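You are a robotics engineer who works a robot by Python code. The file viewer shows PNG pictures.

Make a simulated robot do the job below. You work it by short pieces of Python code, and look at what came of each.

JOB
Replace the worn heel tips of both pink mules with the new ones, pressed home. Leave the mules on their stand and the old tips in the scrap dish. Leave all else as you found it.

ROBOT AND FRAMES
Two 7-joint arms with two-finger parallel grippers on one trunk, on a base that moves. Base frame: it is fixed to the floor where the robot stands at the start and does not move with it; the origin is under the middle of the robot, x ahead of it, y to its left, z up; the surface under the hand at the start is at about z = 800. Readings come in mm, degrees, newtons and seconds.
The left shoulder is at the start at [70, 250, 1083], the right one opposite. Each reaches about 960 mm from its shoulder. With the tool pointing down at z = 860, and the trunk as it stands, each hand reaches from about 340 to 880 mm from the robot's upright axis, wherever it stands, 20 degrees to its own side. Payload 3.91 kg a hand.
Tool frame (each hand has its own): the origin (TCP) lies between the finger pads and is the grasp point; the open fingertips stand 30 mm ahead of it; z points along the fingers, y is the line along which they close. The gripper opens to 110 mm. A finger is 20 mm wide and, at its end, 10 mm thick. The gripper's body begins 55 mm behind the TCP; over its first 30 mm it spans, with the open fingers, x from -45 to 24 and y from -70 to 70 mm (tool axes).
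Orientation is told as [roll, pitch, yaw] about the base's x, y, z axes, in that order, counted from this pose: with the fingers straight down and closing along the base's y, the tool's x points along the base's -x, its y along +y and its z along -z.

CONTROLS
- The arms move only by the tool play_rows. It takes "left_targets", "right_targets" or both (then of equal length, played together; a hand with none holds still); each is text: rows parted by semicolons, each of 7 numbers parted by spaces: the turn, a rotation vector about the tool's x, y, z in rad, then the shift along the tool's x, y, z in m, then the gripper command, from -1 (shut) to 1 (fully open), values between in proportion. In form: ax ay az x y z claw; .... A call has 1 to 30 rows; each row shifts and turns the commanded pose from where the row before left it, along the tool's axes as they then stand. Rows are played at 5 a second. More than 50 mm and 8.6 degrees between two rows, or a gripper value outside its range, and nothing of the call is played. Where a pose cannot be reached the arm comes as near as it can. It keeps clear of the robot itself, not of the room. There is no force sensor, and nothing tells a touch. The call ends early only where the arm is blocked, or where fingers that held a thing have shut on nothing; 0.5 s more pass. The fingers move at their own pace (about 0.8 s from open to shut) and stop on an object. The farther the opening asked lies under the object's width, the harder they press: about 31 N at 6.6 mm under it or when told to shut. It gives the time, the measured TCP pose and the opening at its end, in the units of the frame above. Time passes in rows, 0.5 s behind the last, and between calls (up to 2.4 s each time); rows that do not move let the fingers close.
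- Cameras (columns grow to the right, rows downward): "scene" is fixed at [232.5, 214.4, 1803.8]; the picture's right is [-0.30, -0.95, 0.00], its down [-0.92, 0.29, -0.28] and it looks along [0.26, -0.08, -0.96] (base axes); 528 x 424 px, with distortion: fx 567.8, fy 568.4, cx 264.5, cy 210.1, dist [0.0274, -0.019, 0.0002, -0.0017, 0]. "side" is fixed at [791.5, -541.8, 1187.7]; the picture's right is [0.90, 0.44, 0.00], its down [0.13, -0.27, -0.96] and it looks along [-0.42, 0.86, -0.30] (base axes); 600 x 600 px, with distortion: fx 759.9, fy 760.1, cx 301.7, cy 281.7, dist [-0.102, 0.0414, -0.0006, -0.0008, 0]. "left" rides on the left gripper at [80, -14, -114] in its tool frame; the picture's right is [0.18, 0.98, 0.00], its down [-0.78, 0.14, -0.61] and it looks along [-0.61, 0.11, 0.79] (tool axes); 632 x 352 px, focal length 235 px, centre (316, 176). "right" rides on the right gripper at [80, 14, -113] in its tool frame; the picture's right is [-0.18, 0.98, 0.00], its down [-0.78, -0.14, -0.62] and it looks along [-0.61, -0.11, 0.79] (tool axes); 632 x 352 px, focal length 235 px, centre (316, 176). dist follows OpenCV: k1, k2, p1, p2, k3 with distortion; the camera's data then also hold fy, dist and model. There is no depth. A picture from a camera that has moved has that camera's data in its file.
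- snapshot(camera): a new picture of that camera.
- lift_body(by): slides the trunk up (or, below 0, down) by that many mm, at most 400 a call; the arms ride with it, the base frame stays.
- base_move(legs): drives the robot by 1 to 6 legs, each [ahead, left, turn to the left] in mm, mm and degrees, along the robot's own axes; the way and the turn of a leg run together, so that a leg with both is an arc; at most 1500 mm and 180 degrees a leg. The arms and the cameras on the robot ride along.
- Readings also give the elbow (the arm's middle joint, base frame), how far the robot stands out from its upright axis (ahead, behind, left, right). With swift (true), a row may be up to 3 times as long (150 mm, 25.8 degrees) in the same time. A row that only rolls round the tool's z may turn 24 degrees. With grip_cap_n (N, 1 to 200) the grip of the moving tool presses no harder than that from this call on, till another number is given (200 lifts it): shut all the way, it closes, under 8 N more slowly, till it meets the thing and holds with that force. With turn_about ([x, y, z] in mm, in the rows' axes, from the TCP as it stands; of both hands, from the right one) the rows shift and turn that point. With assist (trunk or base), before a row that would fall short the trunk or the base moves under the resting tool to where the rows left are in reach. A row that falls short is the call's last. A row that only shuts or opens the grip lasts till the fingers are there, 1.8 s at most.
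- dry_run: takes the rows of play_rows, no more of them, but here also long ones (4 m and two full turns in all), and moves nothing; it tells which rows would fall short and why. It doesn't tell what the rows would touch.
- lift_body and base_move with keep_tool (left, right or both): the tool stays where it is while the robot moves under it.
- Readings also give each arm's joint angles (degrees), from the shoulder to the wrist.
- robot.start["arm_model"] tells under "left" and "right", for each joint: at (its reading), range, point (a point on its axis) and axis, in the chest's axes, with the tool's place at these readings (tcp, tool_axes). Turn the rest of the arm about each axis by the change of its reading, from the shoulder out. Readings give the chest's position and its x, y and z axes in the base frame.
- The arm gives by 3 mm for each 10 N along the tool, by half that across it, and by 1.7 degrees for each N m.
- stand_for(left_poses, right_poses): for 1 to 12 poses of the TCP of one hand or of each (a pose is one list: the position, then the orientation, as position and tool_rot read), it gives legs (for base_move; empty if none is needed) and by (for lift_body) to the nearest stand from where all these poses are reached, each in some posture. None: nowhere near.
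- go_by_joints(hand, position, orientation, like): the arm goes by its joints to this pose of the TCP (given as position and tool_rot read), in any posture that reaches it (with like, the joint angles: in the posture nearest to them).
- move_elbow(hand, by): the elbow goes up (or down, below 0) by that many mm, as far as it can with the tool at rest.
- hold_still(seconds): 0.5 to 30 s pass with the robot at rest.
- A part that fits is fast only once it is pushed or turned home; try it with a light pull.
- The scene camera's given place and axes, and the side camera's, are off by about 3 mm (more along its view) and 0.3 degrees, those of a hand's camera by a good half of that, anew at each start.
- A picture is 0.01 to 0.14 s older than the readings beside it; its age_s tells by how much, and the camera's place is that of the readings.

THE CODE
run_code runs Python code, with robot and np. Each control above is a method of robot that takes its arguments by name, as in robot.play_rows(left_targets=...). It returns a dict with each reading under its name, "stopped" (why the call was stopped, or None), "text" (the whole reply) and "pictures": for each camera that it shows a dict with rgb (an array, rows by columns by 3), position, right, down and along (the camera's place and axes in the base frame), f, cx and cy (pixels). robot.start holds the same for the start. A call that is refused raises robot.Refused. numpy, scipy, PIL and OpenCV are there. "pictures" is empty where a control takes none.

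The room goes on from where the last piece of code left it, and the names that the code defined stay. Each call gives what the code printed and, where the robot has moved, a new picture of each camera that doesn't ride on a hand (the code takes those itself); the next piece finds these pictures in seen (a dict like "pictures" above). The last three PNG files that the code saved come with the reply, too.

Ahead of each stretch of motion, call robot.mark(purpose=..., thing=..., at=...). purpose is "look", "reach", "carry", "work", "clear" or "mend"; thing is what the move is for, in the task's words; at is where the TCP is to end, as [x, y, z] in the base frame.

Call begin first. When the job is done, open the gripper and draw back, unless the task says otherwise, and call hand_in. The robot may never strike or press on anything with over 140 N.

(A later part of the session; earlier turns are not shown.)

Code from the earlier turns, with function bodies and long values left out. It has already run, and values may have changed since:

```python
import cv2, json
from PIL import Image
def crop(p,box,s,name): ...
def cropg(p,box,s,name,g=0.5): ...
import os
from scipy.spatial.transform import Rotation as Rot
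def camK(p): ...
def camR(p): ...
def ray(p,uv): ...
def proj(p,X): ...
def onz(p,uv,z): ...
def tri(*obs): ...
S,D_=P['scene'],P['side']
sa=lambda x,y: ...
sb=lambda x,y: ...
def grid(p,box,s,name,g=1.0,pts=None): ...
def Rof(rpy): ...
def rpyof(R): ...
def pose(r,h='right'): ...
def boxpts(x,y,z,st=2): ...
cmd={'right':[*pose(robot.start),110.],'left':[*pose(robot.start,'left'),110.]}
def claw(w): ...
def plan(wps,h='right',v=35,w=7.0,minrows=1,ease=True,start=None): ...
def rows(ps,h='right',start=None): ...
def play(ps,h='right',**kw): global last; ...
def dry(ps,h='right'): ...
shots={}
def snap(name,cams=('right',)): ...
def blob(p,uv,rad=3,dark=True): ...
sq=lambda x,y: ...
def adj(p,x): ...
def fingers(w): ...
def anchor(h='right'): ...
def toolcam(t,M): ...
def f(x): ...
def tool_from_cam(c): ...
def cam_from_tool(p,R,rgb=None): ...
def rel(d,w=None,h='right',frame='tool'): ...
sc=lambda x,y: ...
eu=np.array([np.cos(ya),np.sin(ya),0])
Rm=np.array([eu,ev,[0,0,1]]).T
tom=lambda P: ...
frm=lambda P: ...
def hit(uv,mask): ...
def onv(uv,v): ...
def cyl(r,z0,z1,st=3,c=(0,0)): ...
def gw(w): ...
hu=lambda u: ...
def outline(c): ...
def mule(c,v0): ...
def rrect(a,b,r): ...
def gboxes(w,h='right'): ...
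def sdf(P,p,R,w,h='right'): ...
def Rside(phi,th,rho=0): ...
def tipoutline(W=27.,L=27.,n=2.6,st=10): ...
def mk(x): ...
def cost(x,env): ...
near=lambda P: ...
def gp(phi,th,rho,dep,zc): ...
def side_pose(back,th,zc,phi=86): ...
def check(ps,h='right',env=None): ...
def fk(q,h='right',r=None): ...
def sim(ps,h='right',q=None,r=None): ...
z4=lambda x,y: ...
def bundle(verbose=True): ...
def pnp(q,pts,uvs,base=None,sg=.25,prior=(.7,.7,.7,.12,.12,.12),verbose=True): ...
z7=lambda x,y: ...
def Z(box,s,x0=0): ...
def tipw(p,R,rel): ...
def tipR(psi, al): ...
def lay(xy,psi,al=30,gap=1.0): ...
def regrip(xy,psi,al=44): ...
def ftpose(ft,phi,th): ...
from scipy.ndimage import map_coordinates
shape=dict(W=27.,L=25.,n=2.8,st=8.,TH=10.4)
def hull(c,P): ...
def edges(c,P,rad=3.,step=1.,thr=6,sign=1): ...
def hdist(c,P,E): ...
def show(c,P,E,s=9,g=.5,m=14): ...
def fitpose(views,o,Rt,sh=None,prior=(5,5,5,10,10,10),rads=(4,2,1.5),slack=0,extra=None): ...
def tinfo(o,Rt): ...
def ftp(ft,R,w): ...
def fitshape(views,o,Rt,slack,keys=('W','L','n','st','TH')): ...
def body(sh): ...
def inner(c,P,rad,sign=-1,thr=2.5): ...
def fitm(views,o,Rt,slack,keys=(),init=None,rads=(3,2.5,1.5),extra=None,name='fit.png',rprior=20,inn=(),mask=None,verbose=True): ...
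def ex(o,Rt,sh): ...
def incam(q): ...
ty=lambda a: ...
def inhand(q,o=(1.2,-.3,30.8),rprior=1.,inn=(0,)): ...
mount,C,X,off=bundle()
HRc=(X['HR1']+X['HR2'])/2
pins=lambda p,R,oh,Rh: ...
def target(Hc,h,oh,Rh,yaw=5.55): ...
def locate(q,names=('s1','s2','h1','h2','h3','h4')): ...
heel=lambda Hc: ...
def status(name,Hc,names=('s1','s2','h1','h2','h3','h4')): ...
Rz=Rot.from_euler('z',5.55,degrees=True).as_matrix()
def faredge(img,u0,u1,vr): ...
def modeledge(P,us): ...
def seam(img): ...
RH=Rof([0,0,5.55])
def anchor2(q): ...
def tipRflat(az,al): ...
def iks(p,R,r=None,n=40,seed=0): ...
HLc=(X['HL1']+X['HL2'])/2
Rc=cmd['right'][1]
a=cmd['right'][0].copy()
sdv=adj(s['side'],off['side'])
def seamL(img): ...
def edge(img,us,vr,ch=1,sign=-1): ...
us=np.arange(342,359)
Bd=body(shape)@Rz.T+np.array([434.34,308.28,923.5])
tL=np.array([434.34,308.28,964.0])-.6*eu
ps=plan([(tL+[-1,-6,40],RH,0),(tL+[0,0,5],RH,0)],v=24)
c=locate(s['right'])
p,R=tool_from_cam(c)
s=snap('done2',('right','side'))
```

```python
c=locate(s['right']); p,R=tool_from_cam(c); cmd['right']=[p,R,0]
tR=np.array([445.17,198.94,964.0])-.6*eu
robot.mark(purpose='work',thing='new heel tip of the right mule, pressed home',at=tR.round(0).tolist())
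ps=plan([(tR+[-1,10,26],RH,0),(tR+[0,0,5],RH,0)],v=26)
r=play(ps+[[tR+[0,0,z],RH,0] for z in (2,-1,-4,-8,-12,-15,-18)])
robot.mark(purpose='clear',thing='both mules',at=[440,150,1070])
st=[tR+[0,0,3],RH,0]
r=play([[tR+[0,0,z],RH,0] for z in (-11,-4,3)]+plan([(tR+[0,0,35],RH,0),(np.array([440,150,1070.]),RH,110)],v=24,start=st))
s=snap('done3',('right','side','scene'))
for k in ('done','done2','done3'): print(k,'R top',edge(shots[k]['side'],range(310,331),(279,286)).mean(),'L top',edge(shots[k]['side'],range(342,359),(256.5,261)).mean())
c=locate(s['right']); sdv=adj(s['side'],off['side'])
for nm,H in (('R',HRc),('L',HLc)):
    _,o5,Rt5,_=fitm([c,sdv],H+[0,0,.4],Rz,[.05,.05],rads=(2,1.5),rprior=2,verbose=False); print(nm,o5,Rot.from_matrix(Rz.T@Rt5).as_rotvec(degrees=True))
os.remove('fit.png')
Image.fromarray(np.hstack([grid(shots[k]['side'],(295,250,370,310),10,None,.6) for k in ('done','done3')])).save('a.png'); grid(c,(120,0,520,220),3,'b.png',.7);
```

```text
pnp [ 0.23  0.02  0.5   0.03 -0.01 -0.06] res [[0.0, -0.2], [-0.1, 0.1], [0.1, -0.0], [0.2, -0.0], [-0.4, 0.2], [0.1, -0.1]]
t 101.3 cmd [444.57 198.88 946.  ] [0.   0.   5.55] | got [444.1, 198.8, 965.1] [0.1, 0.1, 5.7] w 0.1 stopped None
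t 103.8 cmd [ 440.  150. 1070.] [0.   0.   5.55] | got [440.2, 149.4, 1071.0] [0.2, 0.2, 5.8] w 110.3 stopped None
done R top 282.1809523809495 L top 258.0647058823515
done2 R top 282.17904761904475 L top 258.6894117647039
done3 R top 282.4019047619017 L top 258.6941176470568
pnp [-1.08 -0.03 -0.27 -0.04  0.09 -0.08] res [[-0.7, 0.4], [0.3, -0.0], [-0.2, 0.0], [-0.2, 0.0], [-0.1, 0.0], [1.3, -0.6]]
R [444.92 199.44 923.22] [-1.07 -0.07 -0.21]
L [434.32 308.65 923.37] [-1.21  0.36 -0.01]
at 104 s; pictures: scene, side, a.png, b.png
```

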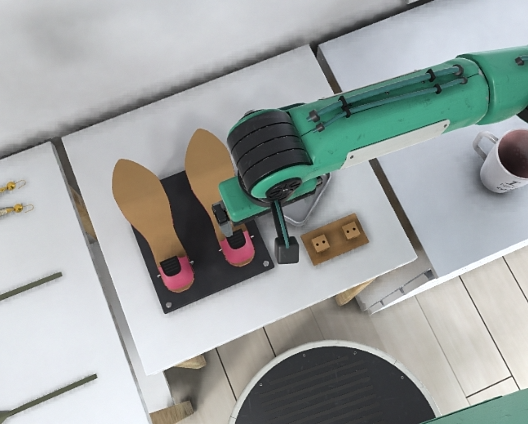

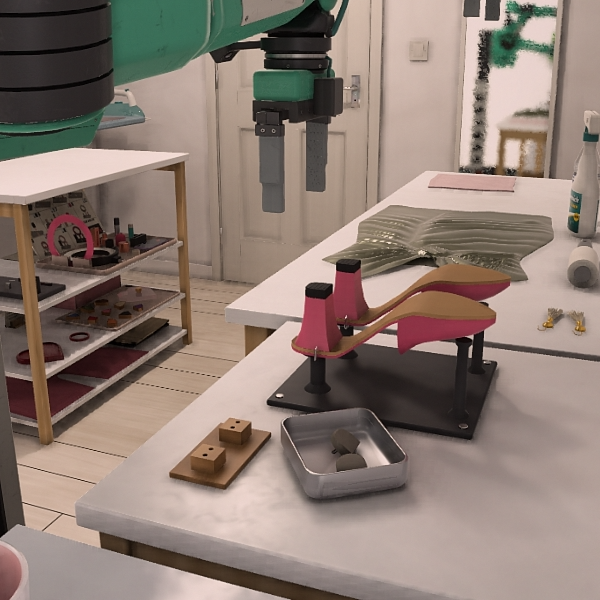

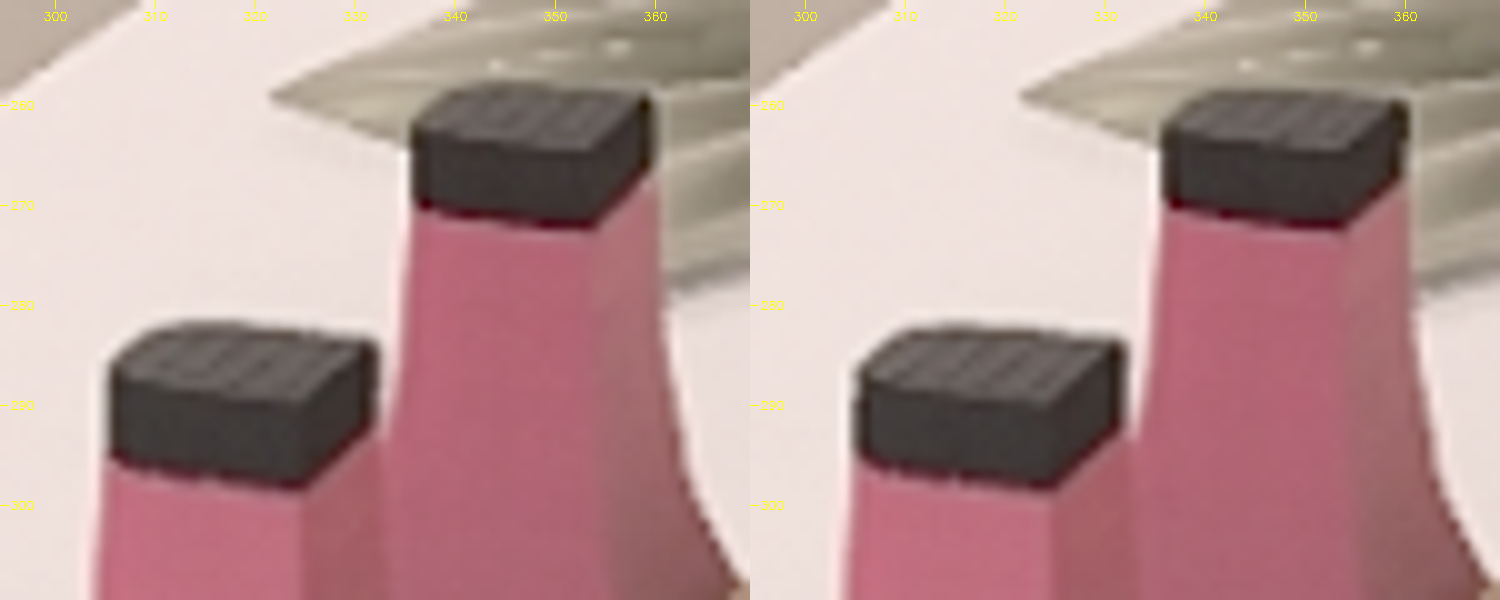

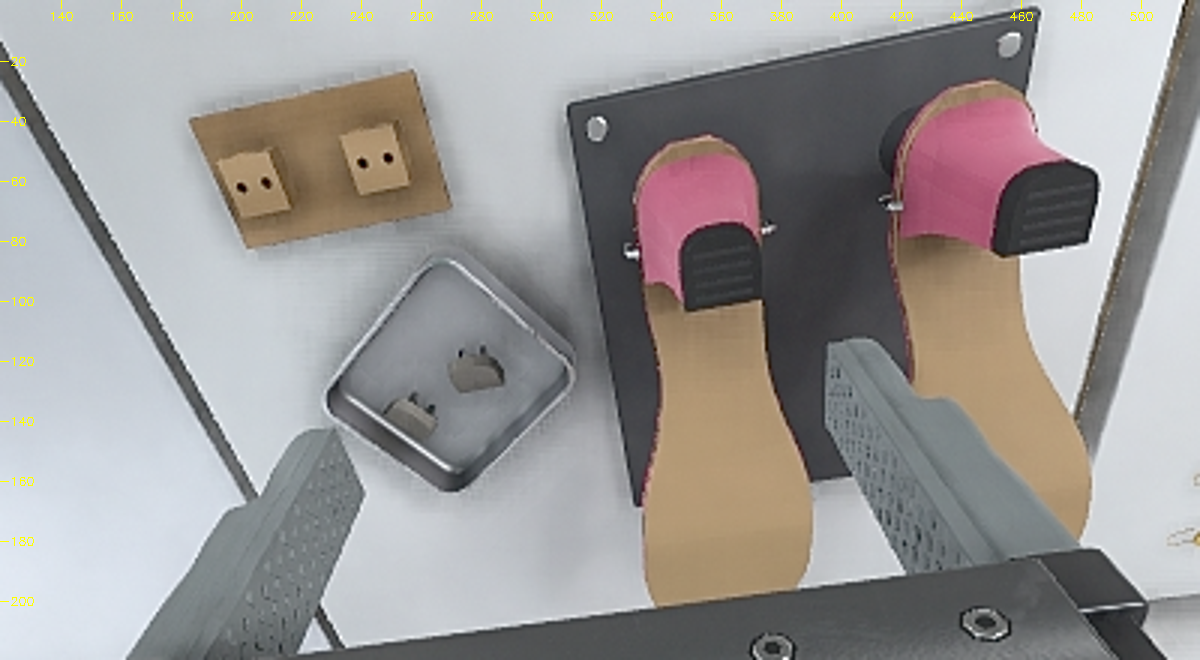

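Request:
hand_in()

```text
Handed in.
```

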